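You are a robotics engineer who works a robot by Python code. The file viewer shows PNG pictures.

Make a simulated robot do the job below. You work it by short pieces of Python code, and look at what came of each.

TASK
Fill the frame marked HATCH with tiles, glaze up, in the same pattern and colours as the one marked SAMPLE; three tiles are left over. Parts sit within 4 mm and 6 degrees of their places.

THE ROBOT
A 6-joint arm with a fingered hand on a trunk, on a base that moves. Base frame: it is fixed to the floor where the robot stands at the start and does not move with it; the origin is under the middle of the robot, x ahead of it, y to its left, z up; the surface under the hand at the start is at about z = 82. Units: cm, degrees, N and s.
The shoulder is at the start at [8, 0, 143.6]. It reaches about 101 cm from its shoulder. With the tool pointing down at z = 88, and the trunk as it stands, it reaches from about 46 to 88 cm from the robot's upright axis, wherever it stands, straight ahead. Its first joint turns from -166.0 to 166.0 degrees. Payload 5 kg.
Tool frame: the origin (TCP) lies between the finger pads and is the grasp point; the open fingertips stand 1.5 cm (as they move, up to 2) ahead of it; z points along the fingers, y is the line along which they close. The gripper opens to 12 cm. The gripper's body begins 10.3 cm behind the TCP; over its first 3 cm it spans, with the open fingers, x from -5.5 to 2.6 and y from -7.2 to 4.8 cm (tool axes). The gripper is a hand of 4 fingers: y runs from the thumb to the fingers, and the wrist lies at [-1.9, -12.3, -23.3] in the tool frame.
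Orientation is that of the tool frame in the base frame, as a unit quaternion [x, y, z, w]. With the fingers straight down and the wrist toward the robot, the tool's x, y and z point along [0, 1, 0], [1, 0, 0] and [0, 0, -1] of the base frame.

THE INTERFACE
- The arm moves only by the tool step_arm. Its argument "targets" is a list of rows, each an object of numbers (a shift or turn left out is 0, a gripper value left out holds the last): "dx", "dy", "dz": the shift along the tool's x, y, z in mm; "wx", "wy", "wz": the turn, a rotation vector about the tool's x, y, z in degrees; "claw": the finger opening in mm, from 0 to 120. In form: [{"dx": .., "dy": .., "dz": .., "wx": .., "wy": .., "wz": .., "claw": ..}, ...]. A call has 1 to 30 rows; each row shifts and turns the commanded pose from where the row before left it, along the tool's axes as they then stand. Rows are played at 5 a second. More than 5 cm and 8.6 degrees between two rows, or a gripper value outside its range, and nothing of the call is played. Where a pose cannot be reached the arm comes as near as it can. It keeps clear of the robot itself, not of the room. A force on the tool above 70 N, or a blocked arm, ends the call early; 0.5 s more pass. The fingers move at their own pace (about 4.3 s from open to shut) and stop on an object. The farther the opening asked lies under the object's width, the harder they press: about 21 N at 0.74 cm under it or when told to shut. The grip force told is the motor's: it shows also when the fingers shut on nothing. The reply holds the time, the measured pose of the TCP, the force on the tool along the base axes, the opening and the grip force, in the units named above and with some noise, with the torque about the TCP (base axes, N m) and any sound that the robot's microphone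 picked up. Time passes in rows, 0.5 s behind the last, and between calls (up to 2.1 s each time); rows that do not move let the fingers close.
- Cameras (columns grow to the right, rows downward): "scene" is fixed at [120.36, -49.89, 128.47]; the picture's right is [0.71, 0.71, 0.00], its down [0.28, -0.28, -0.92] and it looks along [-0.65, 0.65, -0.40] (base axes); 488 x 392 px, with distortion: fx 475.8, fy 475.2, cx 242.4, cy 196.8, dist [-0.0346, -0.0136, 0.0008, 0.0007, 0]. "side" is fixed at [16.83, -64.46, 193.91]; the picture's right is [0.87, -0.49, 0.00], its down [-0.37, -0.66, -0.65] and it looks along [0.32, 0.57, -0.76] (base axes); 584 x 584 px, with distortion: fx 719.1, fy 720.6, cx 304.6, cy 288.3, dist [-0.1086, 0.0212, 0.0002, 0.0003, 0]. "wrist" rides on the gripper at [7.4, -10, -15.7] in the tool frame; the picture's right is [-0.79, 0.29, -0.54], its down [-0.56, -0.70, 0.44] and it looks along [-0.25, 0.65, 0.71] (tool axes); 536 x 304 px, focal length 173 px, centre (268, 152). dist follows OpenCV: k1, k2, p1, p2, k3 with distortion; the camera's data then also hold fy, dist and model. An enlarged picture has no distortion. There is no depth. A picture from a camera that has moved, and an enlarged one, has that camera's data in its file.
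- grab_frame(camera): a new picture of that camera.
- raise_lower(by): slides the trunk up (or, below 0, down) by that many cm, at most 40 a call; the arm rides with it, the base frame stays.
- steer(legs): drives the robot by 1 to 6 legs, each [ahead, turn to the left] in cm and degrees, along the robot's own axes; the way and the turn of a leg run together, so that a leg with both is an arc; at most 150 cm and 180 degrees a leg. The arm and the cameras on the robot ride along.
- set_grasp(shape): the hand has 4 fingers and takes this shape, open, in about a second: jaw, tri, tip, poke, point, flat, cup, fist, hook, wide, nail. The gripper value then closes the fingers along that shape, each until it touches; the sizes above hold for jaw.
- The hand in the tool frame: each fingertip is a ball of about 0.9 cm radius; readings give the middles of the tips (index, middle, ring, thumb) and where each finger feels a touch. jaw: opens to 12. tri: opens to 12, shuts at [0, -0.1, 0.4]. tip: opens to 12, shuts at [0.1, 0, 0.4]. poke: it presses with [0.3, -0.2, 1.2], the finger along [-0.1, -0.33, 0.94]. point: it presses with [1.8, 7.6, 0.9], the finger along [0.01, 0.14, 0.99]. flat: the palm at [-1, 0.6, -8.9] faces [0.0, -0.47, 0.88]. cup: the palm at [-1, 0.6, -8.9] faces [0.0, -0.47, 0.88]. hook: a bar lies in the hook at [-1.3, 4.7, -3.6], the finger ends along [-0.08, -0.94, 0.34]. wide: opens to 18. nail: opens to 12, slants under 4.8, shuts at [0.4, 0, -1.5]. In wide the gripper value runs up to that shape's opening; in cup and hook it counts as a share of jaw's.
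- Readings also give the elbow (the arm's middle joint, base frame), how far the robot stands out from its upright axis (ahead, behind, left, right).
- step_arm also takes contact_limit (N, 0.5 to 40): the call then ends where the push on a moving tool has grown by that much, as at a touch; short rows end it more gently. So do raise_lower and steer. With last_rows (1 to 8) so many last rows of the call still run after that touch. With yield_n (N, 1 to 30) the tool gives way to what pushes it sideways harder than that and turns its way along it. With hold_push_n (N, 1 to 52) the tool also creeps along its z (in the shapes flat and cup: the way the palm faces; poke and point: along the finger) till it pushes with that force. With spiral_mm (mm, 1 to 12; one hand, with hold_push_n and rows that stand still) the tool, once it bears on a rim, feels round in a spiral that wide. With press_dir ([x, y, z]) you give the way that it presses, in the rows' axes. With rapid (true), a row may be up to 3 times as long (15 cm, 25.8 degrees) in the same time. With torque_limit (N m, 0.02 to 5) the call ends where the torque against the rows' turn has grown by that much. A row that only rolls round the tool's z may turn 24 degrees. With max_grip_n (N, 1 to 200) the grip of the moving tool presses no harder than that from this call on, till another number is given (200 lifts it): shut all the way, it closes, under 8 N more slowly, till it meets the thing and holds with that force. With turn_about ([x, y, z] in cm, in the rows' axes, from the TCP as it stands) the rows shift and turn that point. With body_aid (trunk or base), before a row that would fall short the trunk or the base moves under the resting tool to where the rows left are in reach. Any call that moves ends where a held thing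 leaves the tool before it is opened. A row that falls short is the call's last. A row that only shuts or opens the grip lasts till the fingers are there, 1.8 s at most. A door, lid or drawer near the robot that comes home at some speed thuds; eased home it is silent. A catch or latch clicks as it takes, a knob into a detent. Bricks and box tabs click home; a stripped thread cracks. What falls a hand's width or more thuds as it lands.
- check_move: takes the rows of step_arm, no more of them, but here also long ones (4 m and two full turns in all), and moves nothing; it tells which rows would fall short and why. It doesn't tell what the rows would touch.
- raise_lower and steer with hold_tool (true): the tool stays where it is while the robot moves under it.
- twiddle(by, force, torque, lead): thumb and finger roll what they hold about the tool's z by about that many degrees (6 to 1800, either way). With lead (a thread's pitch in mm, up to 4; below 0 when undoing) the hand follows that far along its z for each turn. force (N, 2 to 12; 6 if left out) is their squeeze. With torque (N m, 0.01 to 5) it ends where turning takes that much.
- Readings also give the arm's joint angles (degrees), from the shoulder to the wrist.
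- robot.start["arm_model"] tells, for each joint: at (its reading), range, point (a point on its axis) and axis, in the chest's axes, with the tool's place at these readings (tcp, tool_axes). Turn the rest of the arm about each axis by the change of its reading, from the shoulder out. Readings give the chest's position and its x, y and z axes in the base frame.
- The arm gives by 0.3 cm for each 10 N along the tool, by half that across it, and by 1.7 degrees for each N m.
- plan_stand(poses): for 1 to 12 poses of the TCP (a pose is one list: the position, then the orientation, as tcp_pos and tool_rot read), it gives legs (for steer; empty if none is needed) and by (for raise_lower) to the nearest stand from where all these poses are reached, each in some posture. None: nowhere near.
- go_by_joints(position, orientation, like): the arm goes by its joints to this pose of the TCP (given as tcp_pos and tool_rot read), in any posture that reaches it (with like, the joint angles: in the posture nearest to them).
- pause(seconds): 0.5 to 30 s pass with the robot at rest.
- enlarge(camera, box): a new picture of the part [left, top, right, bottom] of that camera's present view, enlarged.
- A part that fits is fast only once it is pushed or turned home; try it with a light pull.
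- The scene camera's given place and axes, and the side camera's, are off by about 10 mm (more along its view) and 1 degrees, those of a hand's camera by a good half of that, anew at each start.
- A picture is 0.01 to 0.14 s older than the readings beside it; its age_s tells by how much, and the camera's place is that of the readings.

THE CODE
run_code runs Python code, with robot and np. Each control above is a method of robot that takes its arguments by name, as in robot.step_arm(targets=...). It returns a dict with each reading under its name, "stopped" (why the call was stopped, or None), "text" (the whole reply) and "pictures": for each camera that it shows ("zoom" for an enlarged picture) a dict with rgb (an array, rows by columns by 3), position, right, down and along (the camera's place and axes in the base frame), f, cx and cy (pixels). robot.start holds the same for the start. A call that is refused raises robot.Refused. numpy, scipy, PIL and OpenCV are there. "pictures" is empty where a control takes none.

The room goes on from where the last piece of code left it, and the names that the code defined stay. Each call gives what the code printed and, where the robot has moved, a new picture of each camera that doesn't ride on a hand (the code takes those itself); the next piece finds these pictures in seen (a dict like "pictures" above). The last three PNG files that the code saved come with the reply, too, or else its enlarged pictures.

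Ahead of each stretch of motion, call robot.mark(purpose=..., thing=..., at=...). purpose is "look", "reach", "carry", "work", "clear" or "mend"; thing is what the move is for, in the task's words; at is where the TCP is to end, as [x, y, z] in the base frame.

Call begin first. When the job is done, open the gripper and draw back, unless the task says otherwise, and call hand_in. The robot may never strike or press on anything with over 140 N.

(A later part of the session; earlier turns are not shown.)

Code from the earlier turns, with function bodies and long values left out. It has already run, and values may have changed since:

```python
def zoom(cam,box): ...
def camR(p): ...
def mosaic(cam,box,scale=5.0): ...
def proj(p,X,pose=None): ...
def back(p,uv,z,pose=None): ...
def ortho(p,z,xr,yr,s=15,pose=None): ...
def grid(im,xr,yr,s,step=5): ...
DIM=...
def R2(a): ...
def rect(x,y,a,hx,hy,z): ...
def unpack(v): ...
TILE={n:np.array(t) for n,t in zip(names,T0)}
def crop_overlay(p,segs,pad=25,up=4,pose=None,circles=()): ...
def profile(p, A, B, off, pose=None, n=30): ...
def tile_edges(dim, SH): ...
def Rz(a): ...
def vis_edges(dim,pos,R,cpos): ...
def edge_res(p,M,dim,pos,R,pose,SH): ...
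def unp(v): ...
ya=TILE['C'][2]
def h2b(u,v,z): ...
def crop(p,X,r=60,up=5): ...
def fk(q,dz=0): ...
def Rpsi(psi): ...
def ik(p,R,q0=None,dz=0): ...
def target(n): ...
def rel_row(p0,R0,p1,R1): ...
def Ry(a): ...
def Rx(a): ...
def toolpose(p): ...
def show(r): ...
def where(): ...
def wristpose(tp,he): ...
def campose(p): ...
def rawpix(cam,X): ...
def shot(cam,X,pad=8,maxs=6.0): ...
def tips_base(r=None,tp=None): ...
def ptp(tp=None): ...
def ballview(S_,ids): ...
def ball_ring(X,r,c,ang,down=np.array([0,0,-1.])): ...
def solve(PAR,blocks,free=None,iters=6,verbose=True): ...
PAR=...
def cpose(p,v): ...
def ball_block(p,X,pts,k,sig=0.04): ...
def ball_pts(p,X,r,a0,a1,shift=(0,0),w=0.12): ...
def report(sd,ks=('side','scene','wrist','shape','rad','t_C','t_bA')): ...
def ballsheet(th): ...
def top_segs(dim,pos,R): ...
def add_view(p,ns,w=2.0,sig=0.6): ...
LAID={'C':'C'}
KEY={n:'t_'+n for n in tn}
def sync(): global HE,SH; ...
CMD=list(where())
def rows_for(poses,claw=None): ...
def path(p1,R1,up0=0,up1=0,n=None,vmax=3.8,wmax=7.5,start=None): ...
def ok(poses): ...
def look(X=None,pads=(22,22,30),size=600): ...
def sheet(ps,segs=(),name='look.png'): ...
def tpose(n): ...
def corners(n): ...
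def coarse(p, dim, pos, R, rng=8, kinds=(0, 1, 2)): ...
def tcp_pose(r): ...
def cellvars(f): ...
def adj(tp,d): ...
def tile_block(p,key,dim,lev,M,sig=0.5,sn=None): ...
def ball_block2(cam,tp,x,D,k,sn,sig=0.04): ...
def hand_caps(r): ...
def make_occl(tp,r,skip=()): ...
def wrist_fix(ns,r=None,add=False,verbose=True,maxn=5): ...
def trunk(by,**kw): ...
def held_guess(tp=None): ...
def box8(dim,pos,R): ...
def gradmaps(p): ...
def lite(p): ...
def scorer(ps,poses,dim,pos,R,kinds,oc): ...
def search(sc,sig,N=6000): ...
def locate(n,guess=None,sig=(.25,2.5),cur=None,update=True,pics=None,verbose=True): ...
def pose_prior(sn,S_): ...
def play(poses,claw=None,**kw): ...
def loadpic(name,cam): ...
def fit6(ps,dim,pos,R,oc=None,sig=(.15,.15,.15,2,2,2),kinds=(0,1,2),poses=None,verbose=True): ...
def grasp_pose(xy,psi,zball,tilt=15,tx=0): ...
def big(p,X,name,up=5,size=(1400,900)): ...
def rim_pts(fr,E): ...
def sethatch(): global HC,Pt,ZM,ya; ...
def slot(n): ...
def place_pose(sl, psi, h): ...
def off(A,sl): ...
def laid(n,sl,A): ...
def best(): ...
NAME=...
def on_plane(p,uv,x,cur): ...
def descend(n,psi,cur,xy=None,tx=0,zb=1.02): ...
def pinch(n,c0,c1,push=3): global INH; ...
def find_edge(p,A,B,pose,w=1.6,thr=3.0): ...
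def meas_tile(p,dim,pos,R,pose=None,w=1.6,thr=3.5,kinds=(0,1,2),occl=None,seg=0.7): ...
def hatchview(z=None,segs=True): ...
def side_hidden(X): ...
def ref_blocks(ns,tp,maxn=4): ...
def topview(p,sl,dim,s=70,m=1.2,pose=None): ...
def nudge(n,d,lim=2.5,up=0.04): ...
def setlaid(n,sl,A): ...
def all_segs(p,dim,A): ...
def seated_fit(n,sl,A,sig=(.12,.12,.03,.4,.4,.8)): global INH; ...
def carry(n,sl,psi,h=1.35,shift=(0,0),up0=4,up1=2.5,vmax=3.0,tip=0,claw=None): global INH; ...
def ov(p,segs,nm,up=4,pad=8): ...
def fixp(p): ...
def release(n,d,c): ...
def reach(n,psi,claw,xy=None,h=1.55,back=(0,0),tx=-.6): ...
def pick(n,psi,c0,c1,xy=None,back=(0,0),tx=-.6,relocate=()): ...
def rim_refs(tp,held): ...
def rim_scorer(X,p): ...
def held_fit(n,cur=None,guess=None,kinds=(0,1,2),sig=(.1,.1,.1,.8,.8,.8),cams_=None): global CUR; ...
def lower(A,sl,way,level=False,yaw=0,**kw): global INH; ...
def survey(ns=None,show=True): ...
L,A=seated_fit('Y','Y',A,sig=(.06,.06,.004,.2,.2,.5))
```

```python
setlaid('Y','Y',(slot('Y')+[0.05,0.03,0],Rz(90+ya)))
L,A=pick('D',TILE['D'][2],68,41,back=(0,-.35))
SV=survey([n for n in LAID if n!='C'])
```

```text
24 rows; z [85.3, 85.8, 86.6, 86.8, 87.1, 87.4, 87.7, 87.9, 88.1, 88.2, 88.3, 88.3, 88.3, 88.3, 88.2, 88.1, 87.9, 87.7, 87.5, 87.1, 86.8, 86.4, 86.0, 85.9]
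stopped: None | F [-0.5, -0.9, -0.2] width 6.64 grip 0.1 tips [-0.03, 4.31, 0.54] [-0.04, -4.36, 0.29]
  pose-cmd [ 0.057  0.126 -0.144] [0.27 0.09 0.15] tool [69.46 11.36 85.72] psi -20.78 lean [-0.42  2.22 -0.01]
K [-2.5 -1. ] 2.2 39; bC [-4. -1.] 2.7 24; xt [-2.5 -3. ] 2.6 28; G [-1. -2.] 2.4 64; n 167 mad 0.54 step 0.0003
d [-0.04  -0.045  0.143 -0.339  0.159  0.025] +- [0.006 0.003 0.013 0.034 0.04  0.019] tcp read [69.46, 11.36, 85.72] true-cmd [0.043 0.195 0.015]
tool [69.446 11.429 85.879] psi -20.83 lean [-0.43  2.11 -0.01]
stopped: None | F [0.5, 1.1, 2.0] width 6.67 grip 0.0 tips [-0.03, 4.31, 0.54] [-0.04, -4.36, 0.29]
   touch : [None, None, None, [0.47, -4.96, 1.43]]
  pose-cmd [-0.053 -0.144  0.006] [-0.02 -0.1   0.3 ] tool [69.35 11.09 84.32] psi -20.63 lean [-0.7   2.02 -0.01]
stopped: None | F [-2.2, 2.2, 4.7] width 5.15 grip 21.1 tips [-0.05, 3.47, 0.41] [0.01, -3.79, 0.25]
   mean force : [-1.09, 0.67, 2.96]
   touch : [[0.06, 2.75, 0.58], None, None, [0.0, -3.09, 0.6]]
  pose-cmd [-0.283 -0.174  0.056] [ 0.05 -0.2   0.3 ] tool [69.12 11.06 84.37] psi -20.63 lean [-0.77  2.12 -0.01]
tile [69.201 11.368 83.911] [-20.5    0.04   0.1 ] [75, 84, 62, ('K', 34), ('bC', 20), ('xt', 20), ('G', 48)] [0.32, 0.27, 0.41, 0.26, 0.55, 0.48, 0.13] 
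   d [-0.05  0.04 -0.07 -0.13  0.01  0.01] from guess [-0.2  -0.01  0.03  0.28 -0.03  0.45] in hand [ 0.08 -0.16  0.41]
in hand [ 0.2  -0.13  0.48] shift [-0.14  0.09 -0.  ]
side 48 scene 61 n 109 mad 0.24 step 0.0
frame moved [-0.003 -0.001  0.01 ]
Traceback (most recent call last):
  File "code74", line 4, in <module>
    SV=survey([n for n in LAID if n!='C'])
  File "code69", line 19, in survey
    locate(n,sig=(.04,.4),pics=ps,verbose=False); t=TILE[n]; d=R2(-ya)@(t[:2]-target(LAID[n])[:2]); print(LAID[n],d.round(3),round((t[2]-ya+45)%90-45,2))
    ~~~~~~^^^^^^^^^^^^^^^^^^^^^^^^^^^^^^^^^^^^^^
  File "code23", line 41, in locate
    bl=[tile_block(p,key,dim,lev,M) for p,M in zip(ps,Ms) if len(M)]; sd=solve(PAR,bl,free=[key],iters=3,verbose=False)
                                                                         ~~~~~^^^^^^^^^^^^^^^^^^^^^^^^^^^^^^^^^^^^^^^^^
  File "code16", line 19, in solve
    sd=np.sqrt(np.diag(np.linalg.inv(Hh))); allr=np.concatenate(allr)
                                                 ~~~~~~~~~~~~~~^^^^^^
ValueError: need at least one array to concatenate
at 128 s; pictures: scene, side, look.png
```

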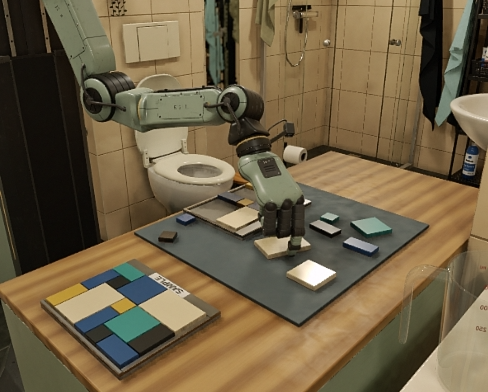

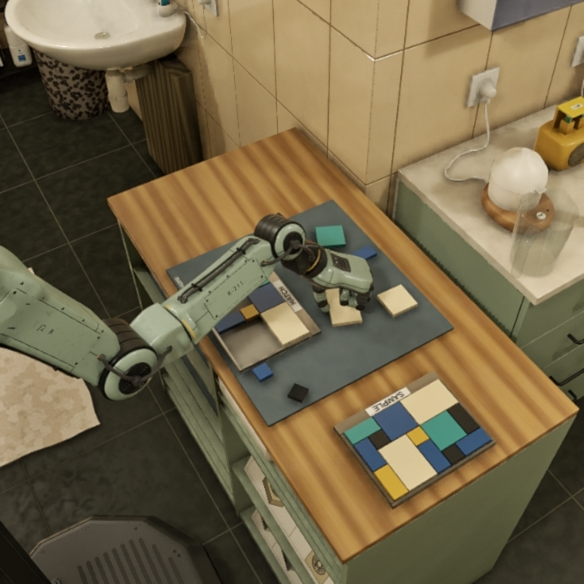

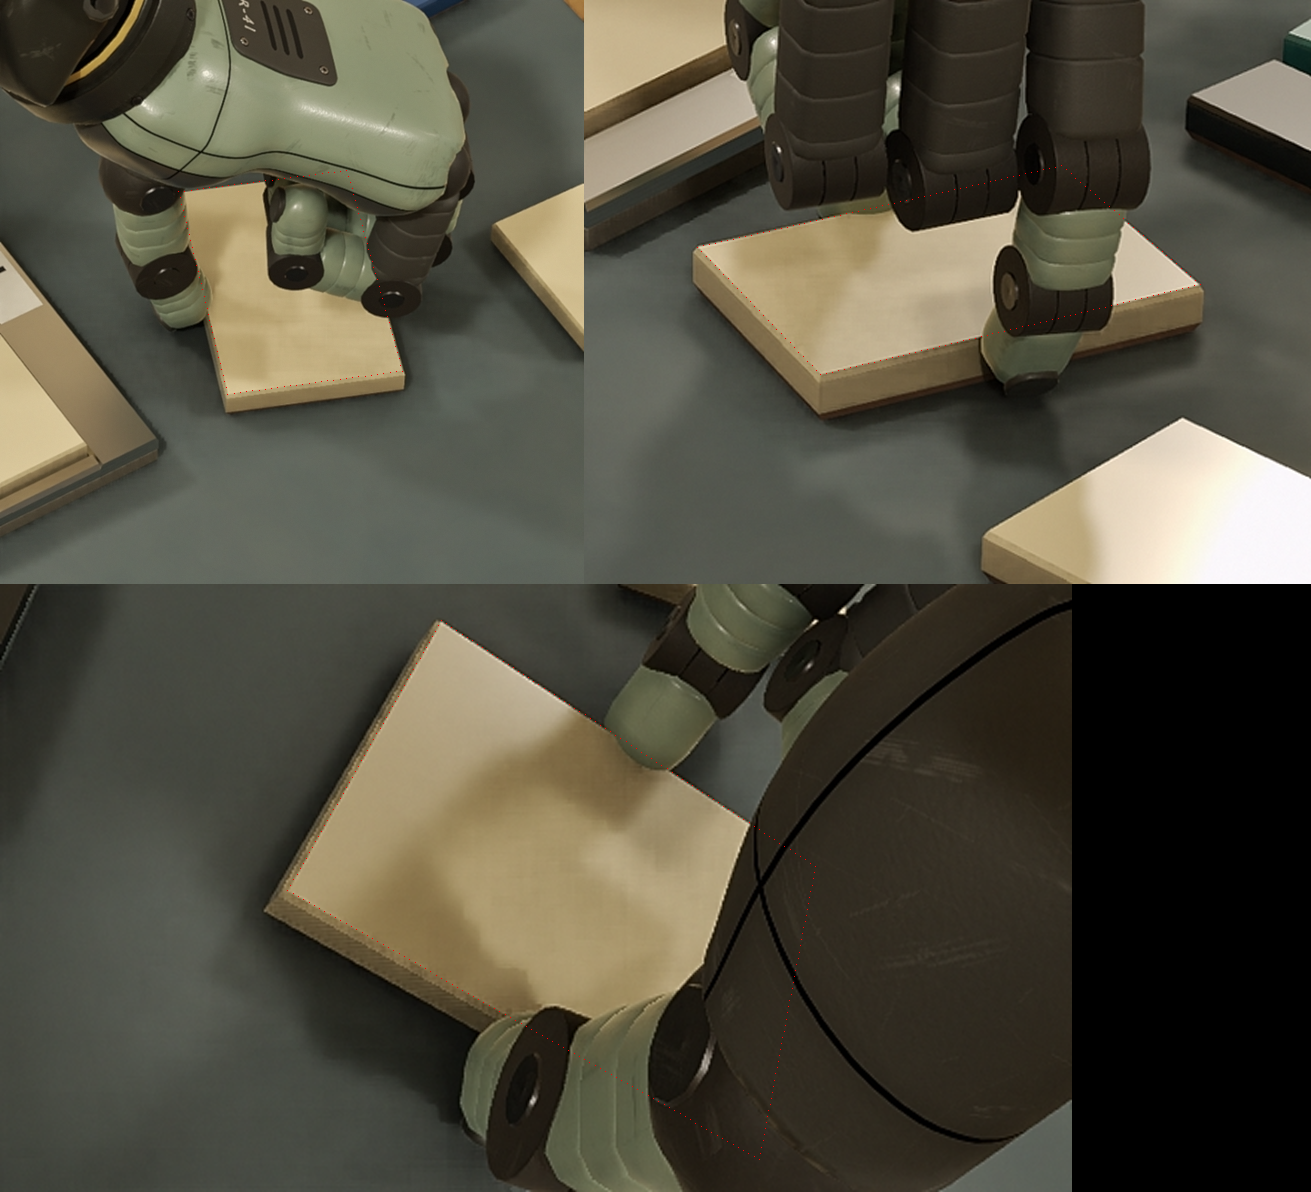

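```python
TILE['bA']=PAR[KEY['bA']]=np.r_[target('b')[:2]+[0.08,0.015],ya]
INH=(CUR[1].T@(A[0]-CUR[0]),CUR[1].T@A[1]); CMD[:]=list(CUR)
robot.mark(purpose='carry',thing=NAME['D'],at=[float(v) for v in place_pose('D',91,1.0)[0].round(1)])
r=play([(CMD[0]+[0,0,z],CMD[1]) for z in(.12,.4,.85)])
L,A=held_fit('D'); sheet(L,top_segs(DIM['D'],*A))
```

```text
stopped: None | F [-0.3, 0.5, -1.1] width 5.12 grip 20.6 tips [0.04, 3.38, 0.48] [-0.05, -3.65, 0.29]
   touch : [[0.03, 2.76, 0.6], None, None, [0.02, -3.09, 0.64]]
  pose-cmd [-0.147 -0.226 -0.122] [-0.09 -0.04 -0.12] tool [69.17 11.   85.05] psi -20.79 lean [-0.79  1.96 -0.01]
tile [69.267 11.263 84.545] [-20.58  -0.29  -0.34] [71, 85, 67, ('K', 34), ('bC', 18), ('xt', 23), ('G', 48)] [0.33, 0.34, 1.29, 0.07, 0.53, 0.31, 0.19] 
   d [ 0.07  0.09  0.07 -0.1   0.12 -0.02] from guess [ 0.06 -0.01 -0.11 -0.39 -0.12  0.02] in hand [ 0.09 -0.12  0.51]
at 129 s; pictures: scene, side, look.png
```

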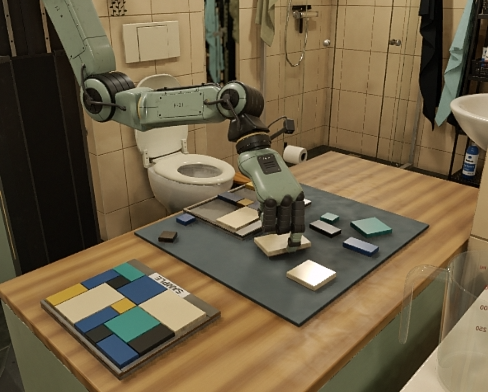

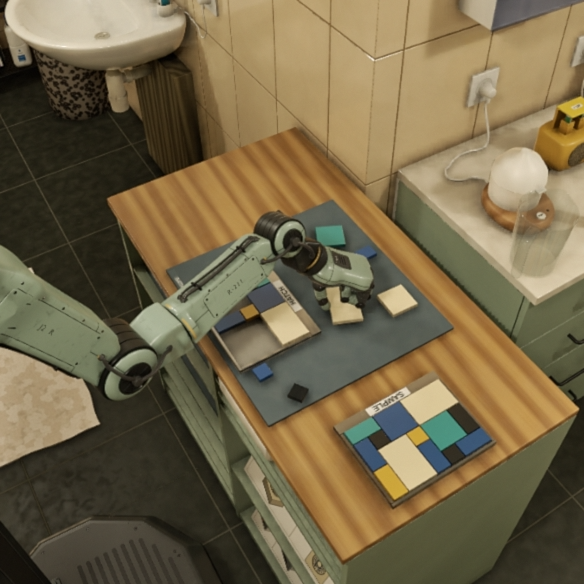

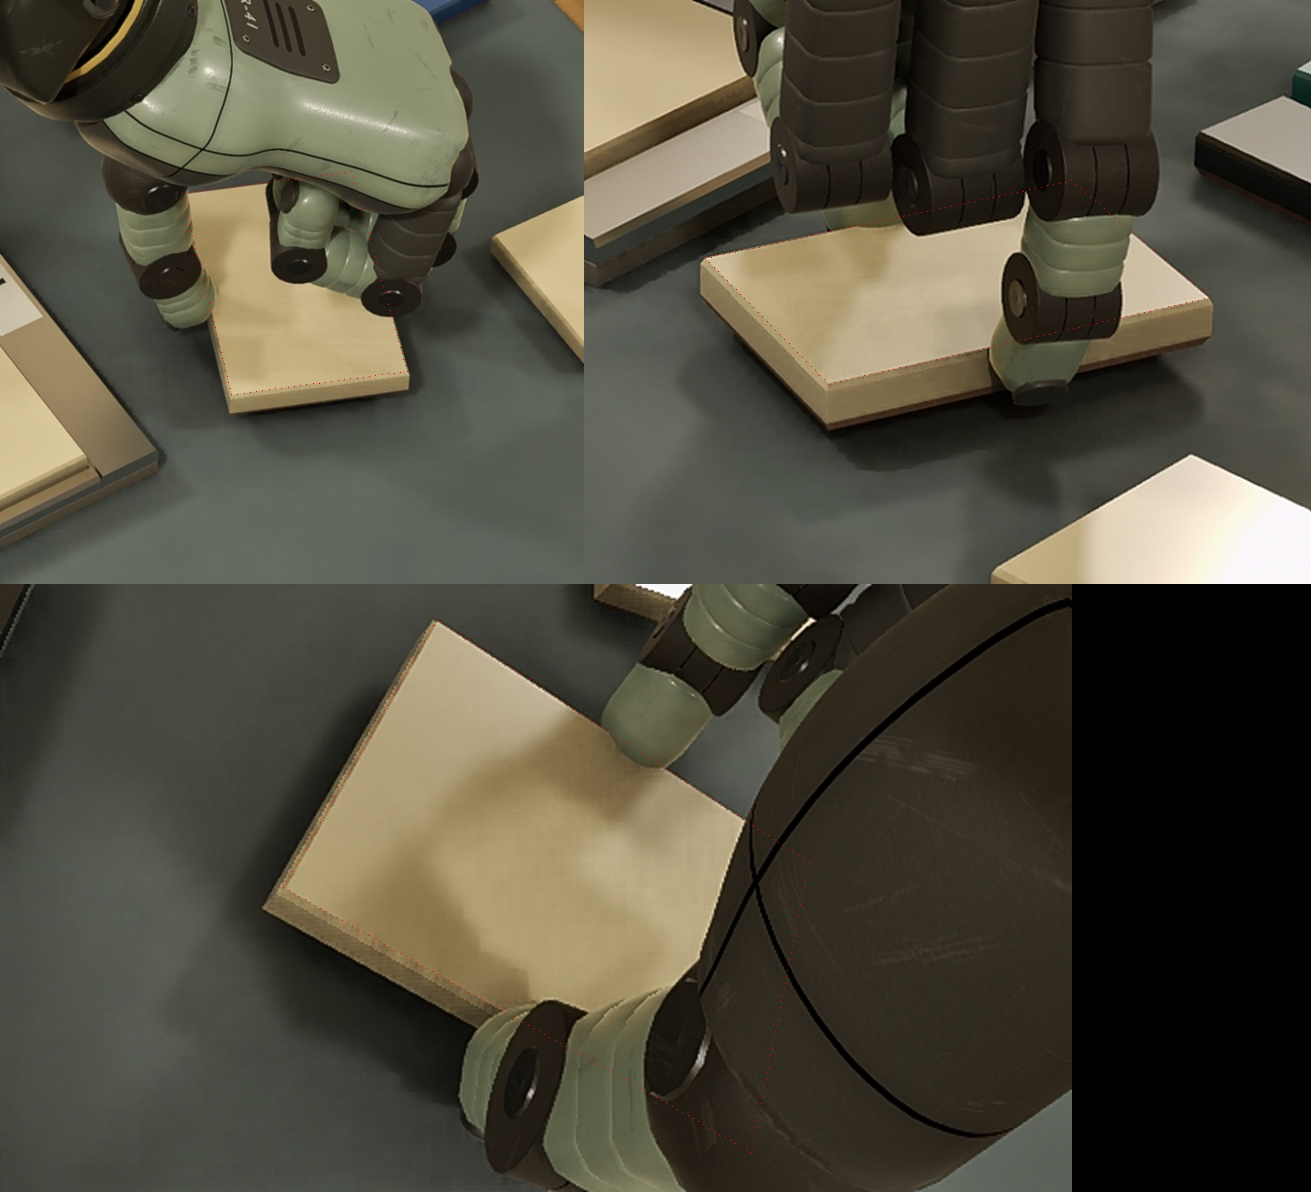

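```python
INH=(CUR[1].T@(A[0]-CUR[0]),CUR[1].T@A[1]); CMD[:]=list(CUR)
g=place_pose('D',91,1.6); ps=[(CMD[0]+[0,0,z],CMD[1]) for z in(.5,1.3)]
ps+=path(*g,up0=2.5,up1=2,vmax=3,wmax=7,start=ps[-1]); ok(ps); print(len(ps),[round(float(p[0][2]),1) for p in ps])
r=play(ps)
L,A=held_fit('D'); off(A,'D'); sheet(L,top_segs(DIM['D'],*A))
ov(L[1],all_segs(L[1],DIM['D'],A),'p2',4); ov(L[2],all_segs(L[2],DIM['D'],A),'p3',4)
```

```text
25 [85.5, 86.3, 86.5, 86.7, 87.0, 87.3, 87.5, 87.7, 87.9, 88.0, 88.1, 88.1, 88.2, 88.2, 88.2, 88.1, 88.0, 87.9, 87.8, 87.6, 87.4, 87.2, 87.0, 86.7, 86.6]
stopped: None | F [0.1, 0.4, -1.4] width 5.1 grip 21.3 tips [0.01, 3.48, 0.4] [-0.05, -3.65, 0.29]
   touch : [[0.03, 2.8, 0.62], None, None, [0.0, -3.13, 0.65]]
  pose-cmd [0.045 0.112 0.092] [ 0.03  0.11 -0.37] tool [49.09 23.27 86.72] psi 91.14 lean [-0.48  2.4  -0.01]
tile [49.006 23.125 86.205] [91.19  0.08  0.11] [89, 71, ('Y', 9), ('bB', 30), ('K', 30), ('rim', 8), ('rim', 8)] [0.25, 0.56, 0.71, 0.38, 0.19, 0.53, 0.46] 
   d [ 0.02 -0.11 -0.04 -0.08  0.02  0.03] from guess [-0.03  0.01  0.03 -0.11  0.01 -0.25] in hand [ 0.13 -0.12  0.49]
off from seat [0.07  0.084 1.681] turn -0.48 slope x,y (deg) [-0.11 -0.09]
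at 134 s; pictures: scene, side, look.png, p2.png, p3.png
```

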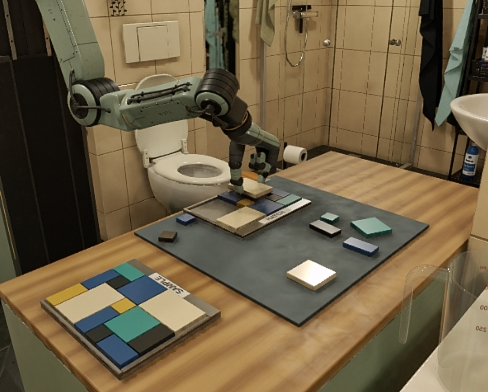

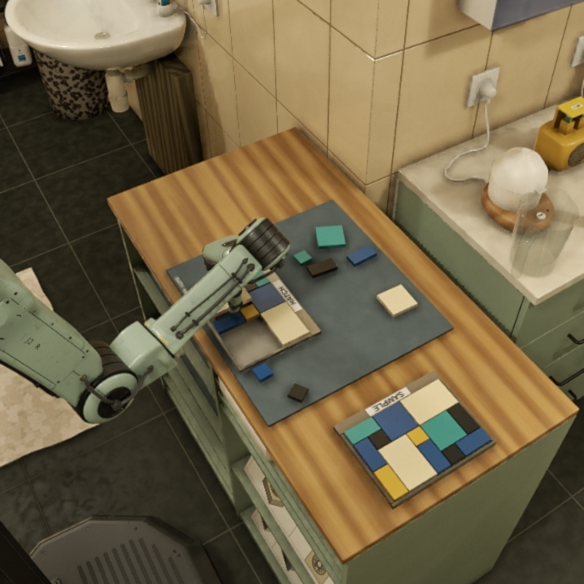

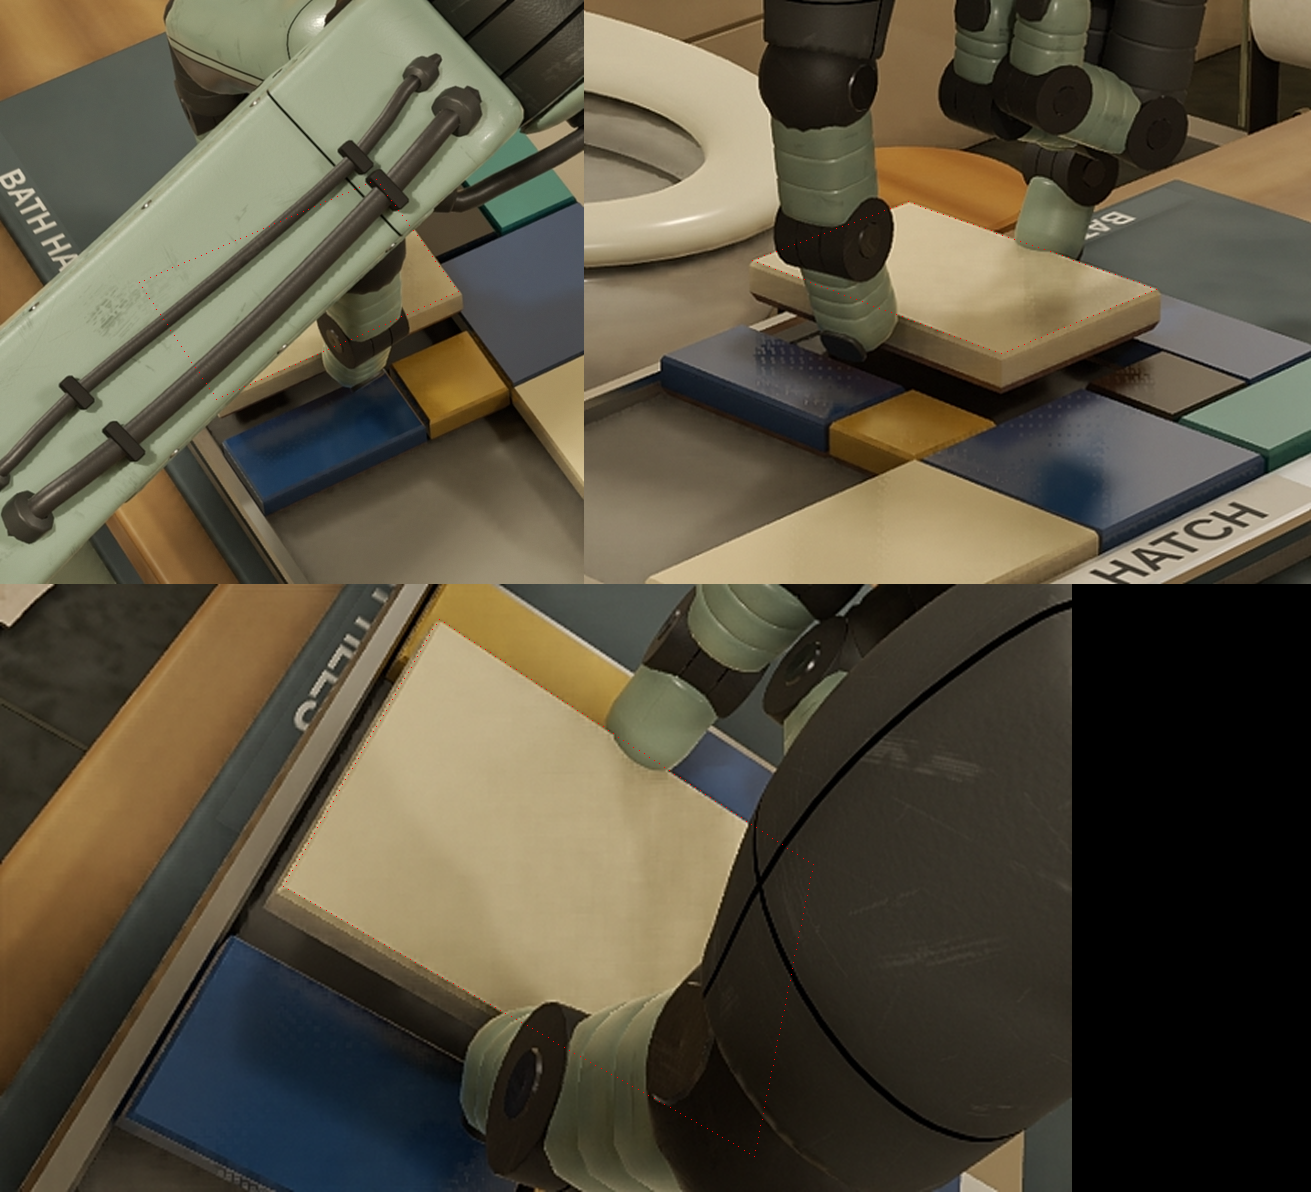

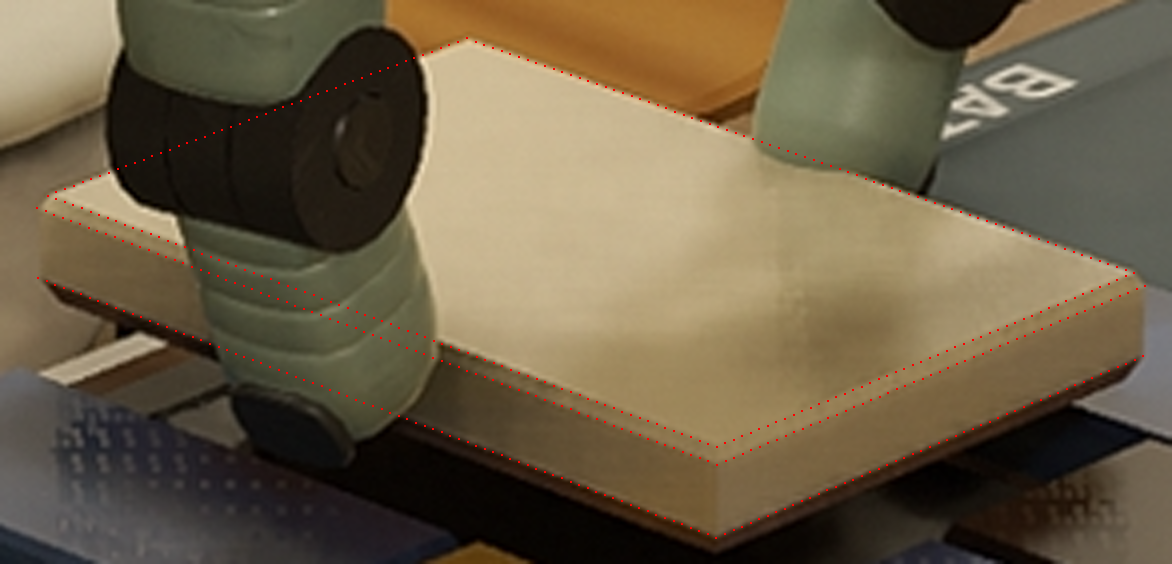

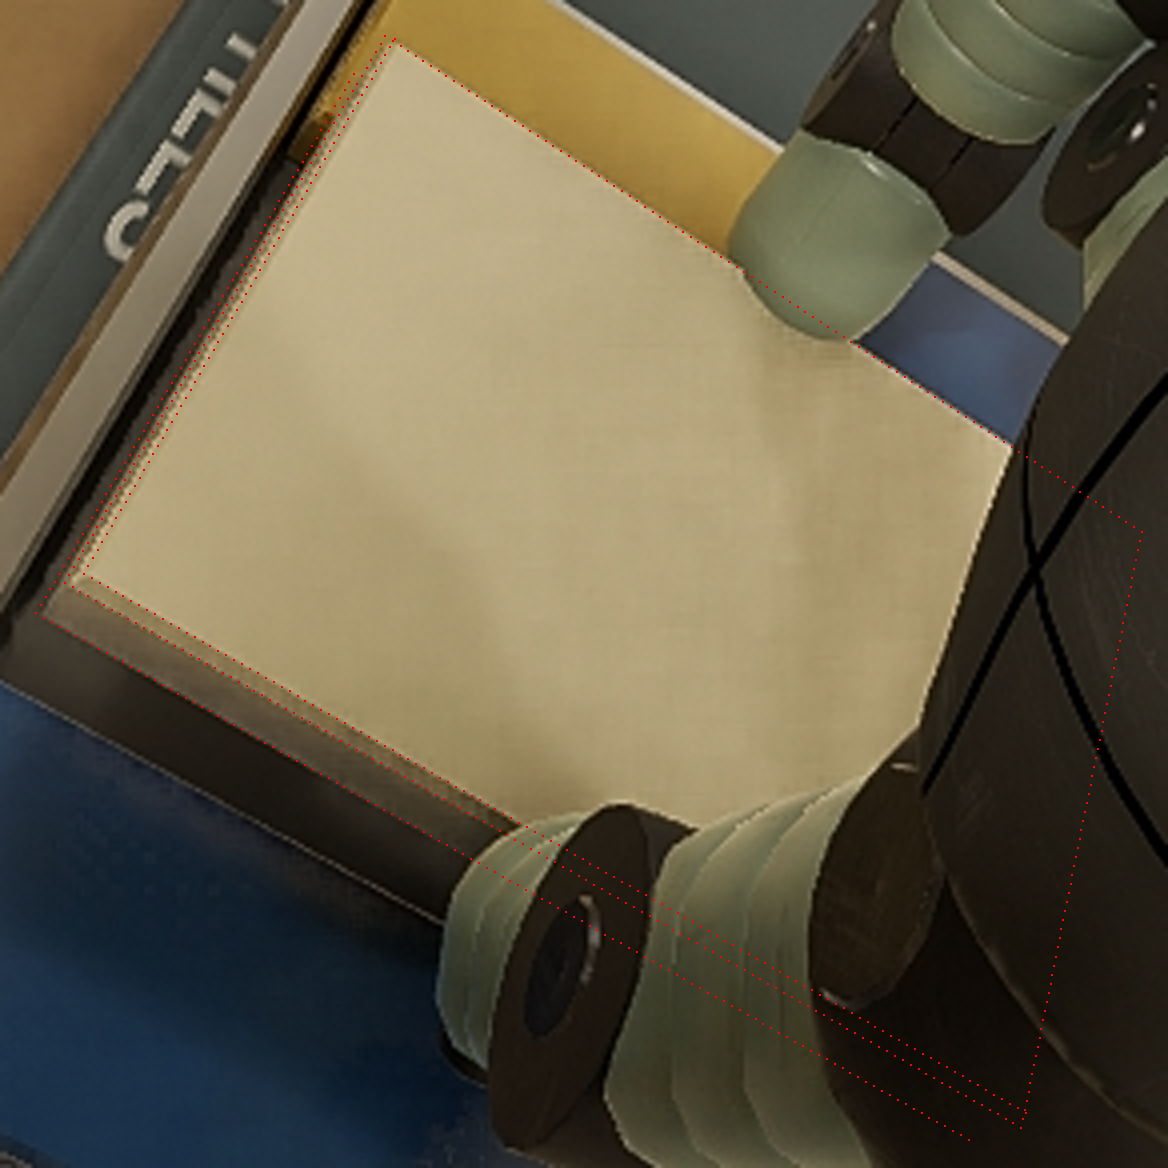

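```python
r=lower(A,'D',[(-.03,.05,1.5),(-.03,.05,1.22),(-.03,.05,1.05)],yaw=0.1,contact_limit=3)
L,A=held_fit('D',sig=(.05,.05,.05,.5,.5,.5)); off(A,'D'); sheet(L,top_segs(DIM['D'],*A))
ov(L[1],all_segs(L[1],DIM['D'],A),'p2',4,14); ov(L[0],all_segs(L[0],DIM['D'],A),'p1',4)
```

```text
off from seat [0.07  0.084 1.681] turn -0.48 slope x,y (deg) [-0.11 -0.09]
stopped: None | F [-1.1, -0.1, -0.5] width 5.1 grip 20.9 tips [0.01, 3.48, 0.4] [-0.05, -3.65, 0.29]
   touch : [[0.0, 2.79, 0.55], None, None, [-0.05, -3.1, 0.69]]
  pose-cmd [-0.193 -0.084 -0.027] [ 0.06  0.08 -0.04] tool [48.86 23.12 86.03] psi 91.82 lean [-0.5   2.51 -0.01]
tile [48.86  23.059 85.515] [91.66  0.09  0.07] [91, 71, ('Y', 11), ('bB', 29), ('K', 35), ('rim', 8), ('rim', 8)] [0.26, 0.65, 0.98, 0.41, 0.23, 0.59, 0.52] 
   d [-0.02 -0.03 -0.02 -0.07 -0.05  0.1 ] from guess [ 0.    0.01 -0.01 -0.04 -0.05 -0.02] in hand [ 0.13 -0.11  0.5 ]
off from seat [-0.078  0.022  0.991] turn -0.01 slope x,y (deg) [-0.06 -0.09]
at 135 s; pictures: scene, side, look.png, p2.png, p1.png
```

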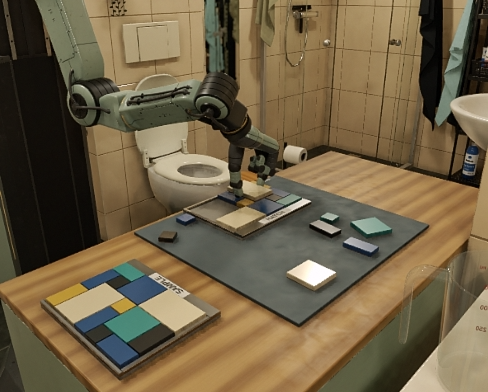

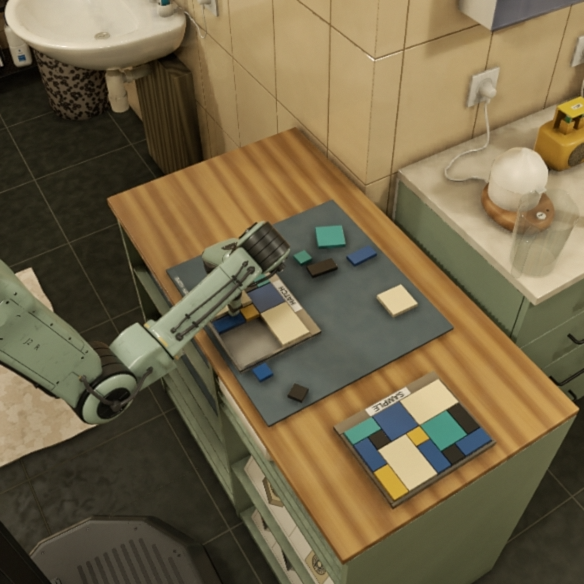

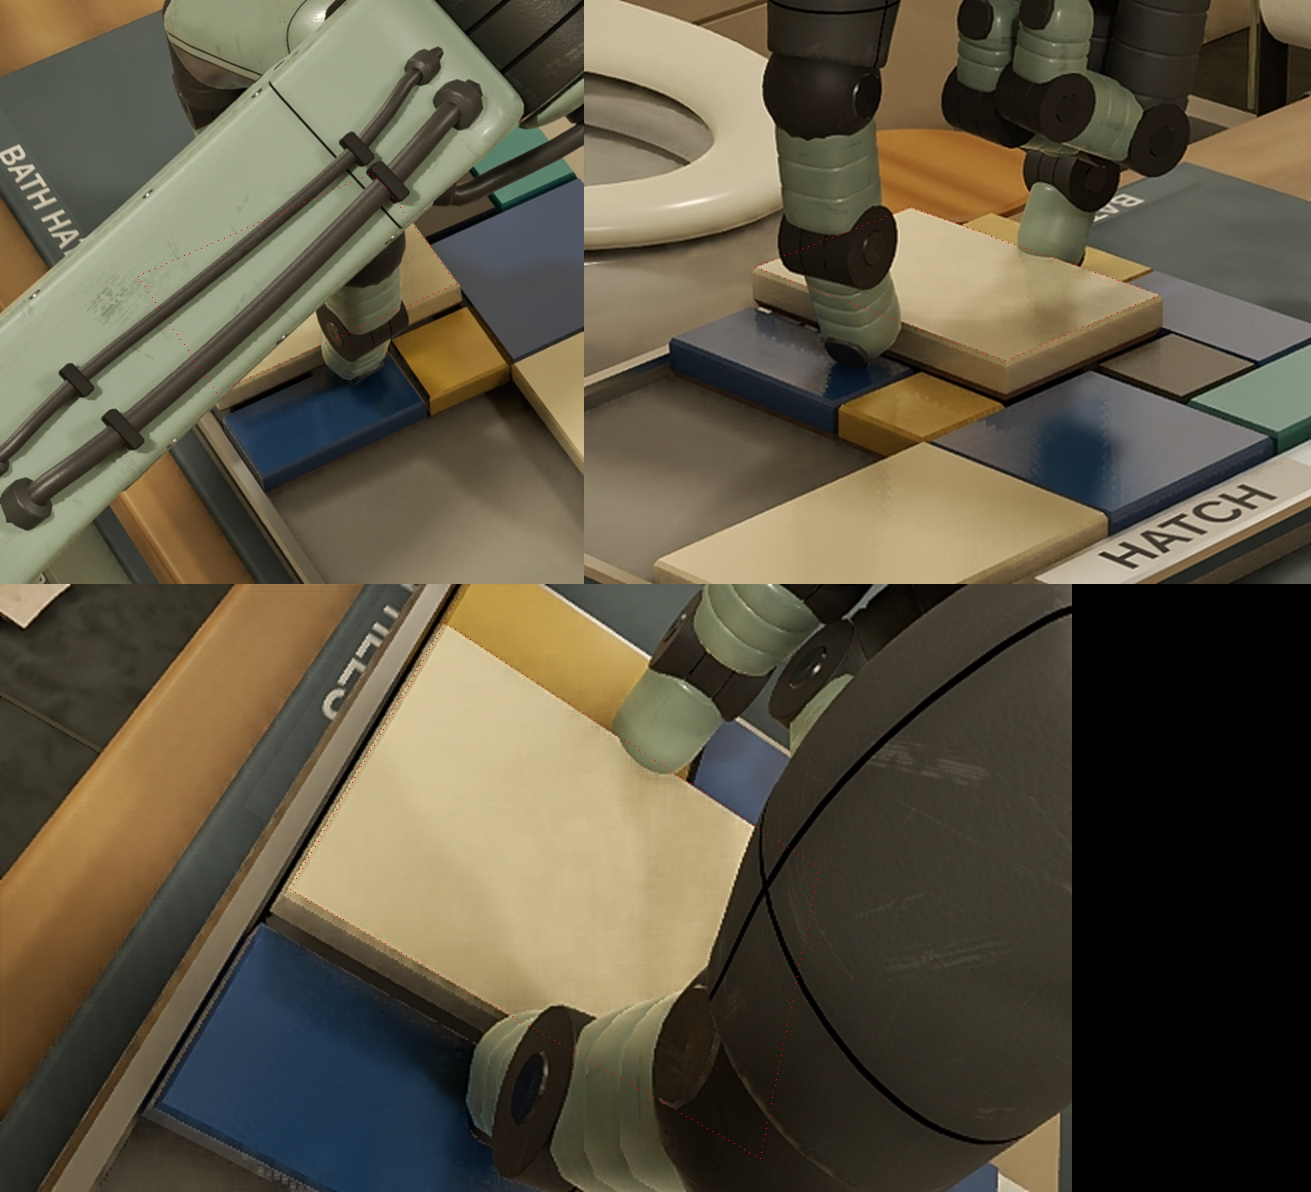

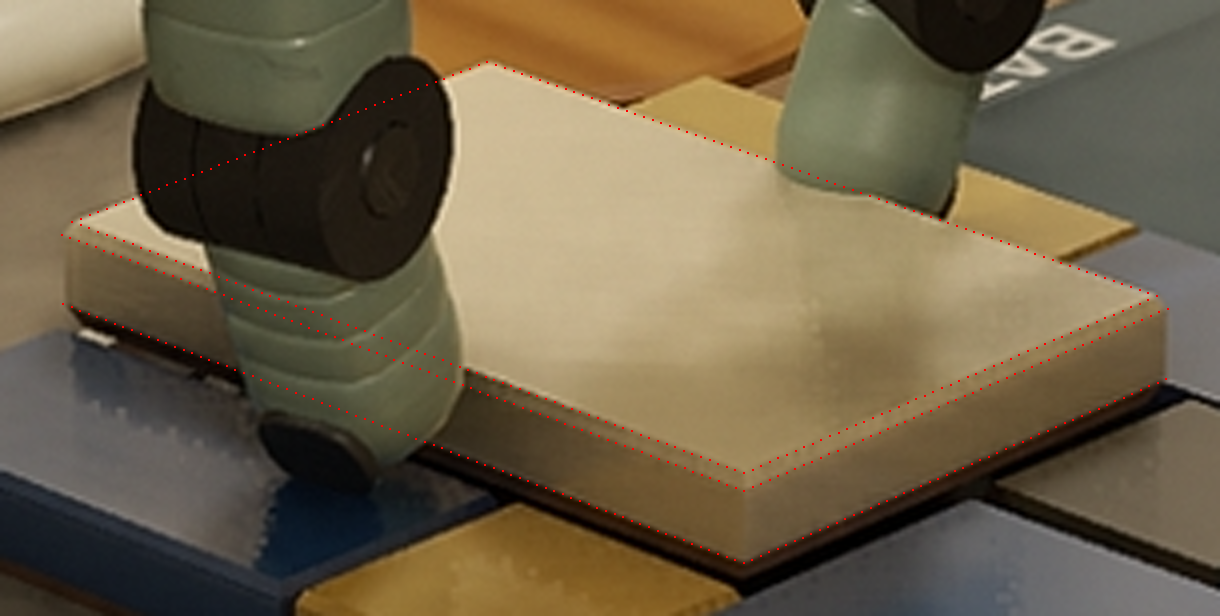

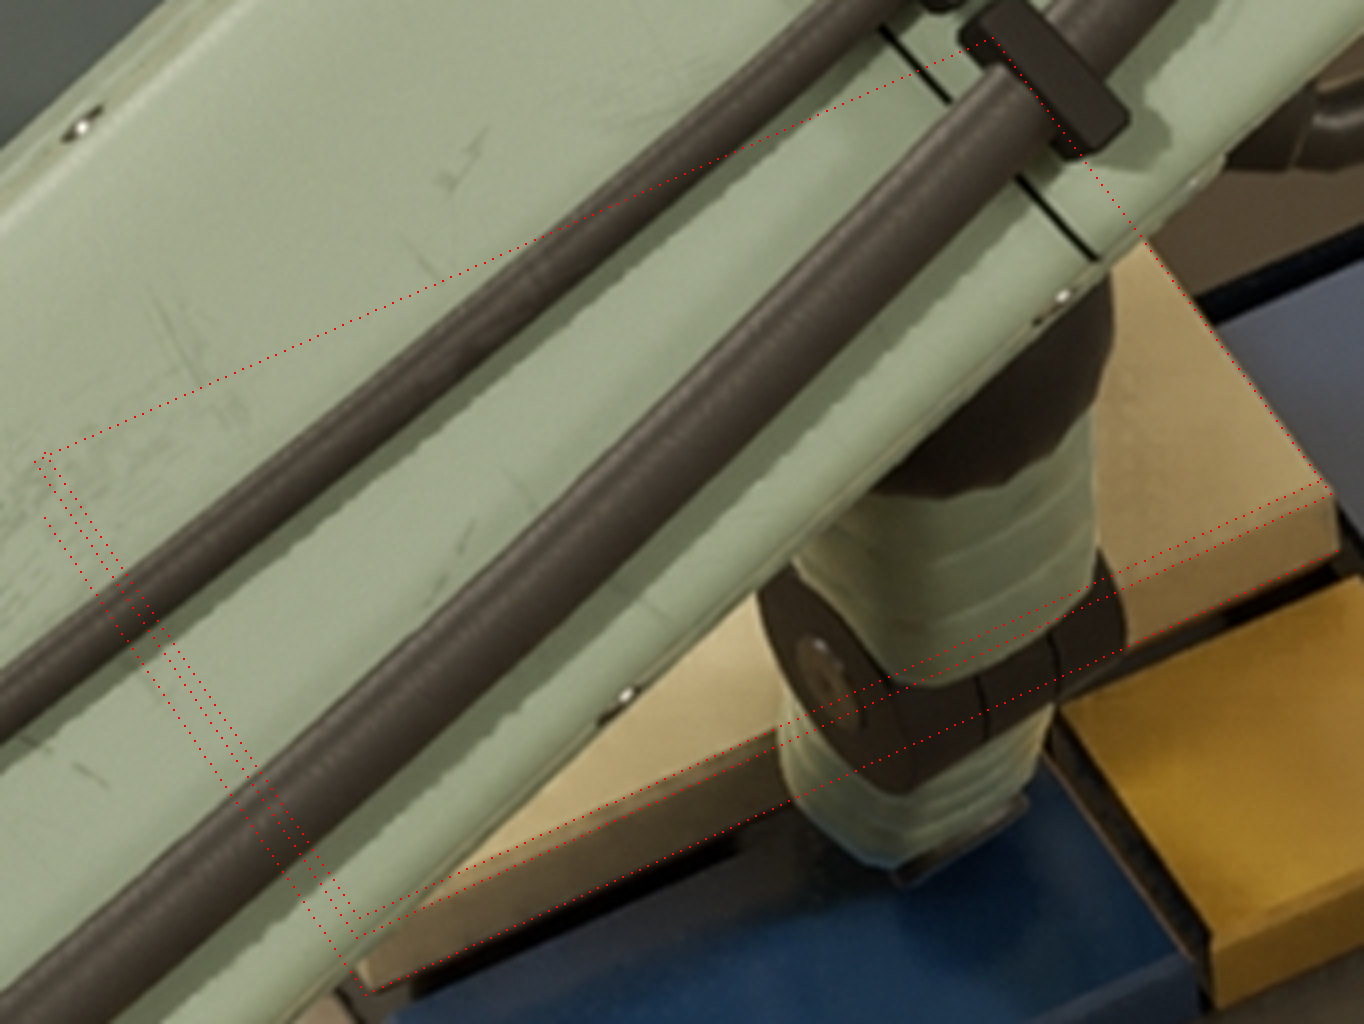

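```python
print(A, off(A,'D'))
print(TILE)
```

```text
off from seat [-0.078  0.022  0.991] turn -0.01 slope x,y (deg) [-0.06 -0.09]
(array([48.86 , 23.059, 85.515]), array([[-0.029, -1.   ,  0.001],
       [ 1.   , -0.029,  0.002],
       [-0.002,  0.001,  1.   ]])) (array([-0.078,  0.022,  0.991]), np.float64(-0.014392106779439473))
{'bA': array([53.387, 27.685,  1.67 ]), 'G': array([ 77.052,  29.272, -23.783]), 'y': array([52.105, 18.612, 90.567]), 'bB': array([47.521, 18.499, 91.466]), 'xt': array([68.759, 26.777,  4.612]), 'K': array([70.878, 22.319, -4.845]), 'bC': array([79.915, 21.116,  3.73 ]), 'kA': array([54.901, 24.801,  0.52 ]), 'xc': array([79.326,  7.134, -0.32 ]), 'T': array([57.872, 26.347, 91.445]), 'D': array([ 69.338,  11.276, -20.934]), 'Y': array([47.337, 27.545, 91.67 ]), 'B': array([56.577, 20.221,  1.336]), 'kB': array([51.428, -1.915, 34.71 ]), 'xb': array([47.92 ,  5.231,  3.671]), 'C': array([56.728, 12.785,  1.652]), 'S': array([ 64.633, -20.042,   1.45 ])}
at 135 s; pictures: none, as the robot has not moved
```

```python
r=release('D',(0.02,0.03,0.04),64); print(r['text'][:600])
L,A=seated_fit('D','D',A,sig=(.06,.06,.03,.4,.4,.5))
```

```text
stopped: None | F [0.5, 1.3, 0.8] width 6.33 grip 0.1 tips [0.03, 4.03, 0.38] [-0.03, -4.25, 0.3]
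   mean force : [0.23, -0.39, 0.47]
  pose-cmd [-0.172 -0.025 -0.037] [ 0.06  0.08 -0.04] tool [48.9  23.21 86.06] psi 91.82 lean [-0.5   2.51 -0.01]
clock: 136.4
tcp_pos: [48.9, 23.21, 86.06]
tool_rot: [-0.016, 1.0, 0.004, -0.022]
wrist_force: [0.5, 1.3, 0.8]
mean force: [0.23, -0.39, 0.47]
ft_torque: [0.03, 0.04, 0.0]
width: 6.33
gripper_force: 0.1
shape: tip
fingertips: [[0.03, 4.03, 0.38], [-1.24, -0.38, -5.55], [-3.32, -0.83, -6.62], [-0.03, -4.25, 0.3]]
joint angles: [-13.7, 11.2, 0.0, 93.6, 37.3, -96.4, -70.1]
elbow: [19.16, 2.86, 104.15]
joints allow a turn about the tool's z of: [160.0, -40.0]
trunk travel left (down, up): [-71.4, 12.6]
robot x, y, heading: [-0.15, 0.08, -0.1]
stands out: [57.4, 29.6, 33.8, 33.8]
chest position: [0
tile [48.836 22.907 84.499] [92.34 -0.03  0.24] [67, 54, ('Y', 27), ('bB', 18), ('K', 30), ('rim', 8), ('rim', 8)] [0.48, 0.48, 0.51, 0.9, 0.2, 0.28, 0.35] 
   d [-0.01 -0.16 -0.09 -0.08 -0.01  0.07] from guess [-0.1  -0.13 -0.03  0.02  0.25  0.67] in hand [ 0.1  -0.24  1.63]
off from seat [-0.107 -0.129 -0.025] turn 0.67 slope x,y (deg) [-0.25  0.02]
at 136 s; pictures: scene, side, tv.png, look.png
```

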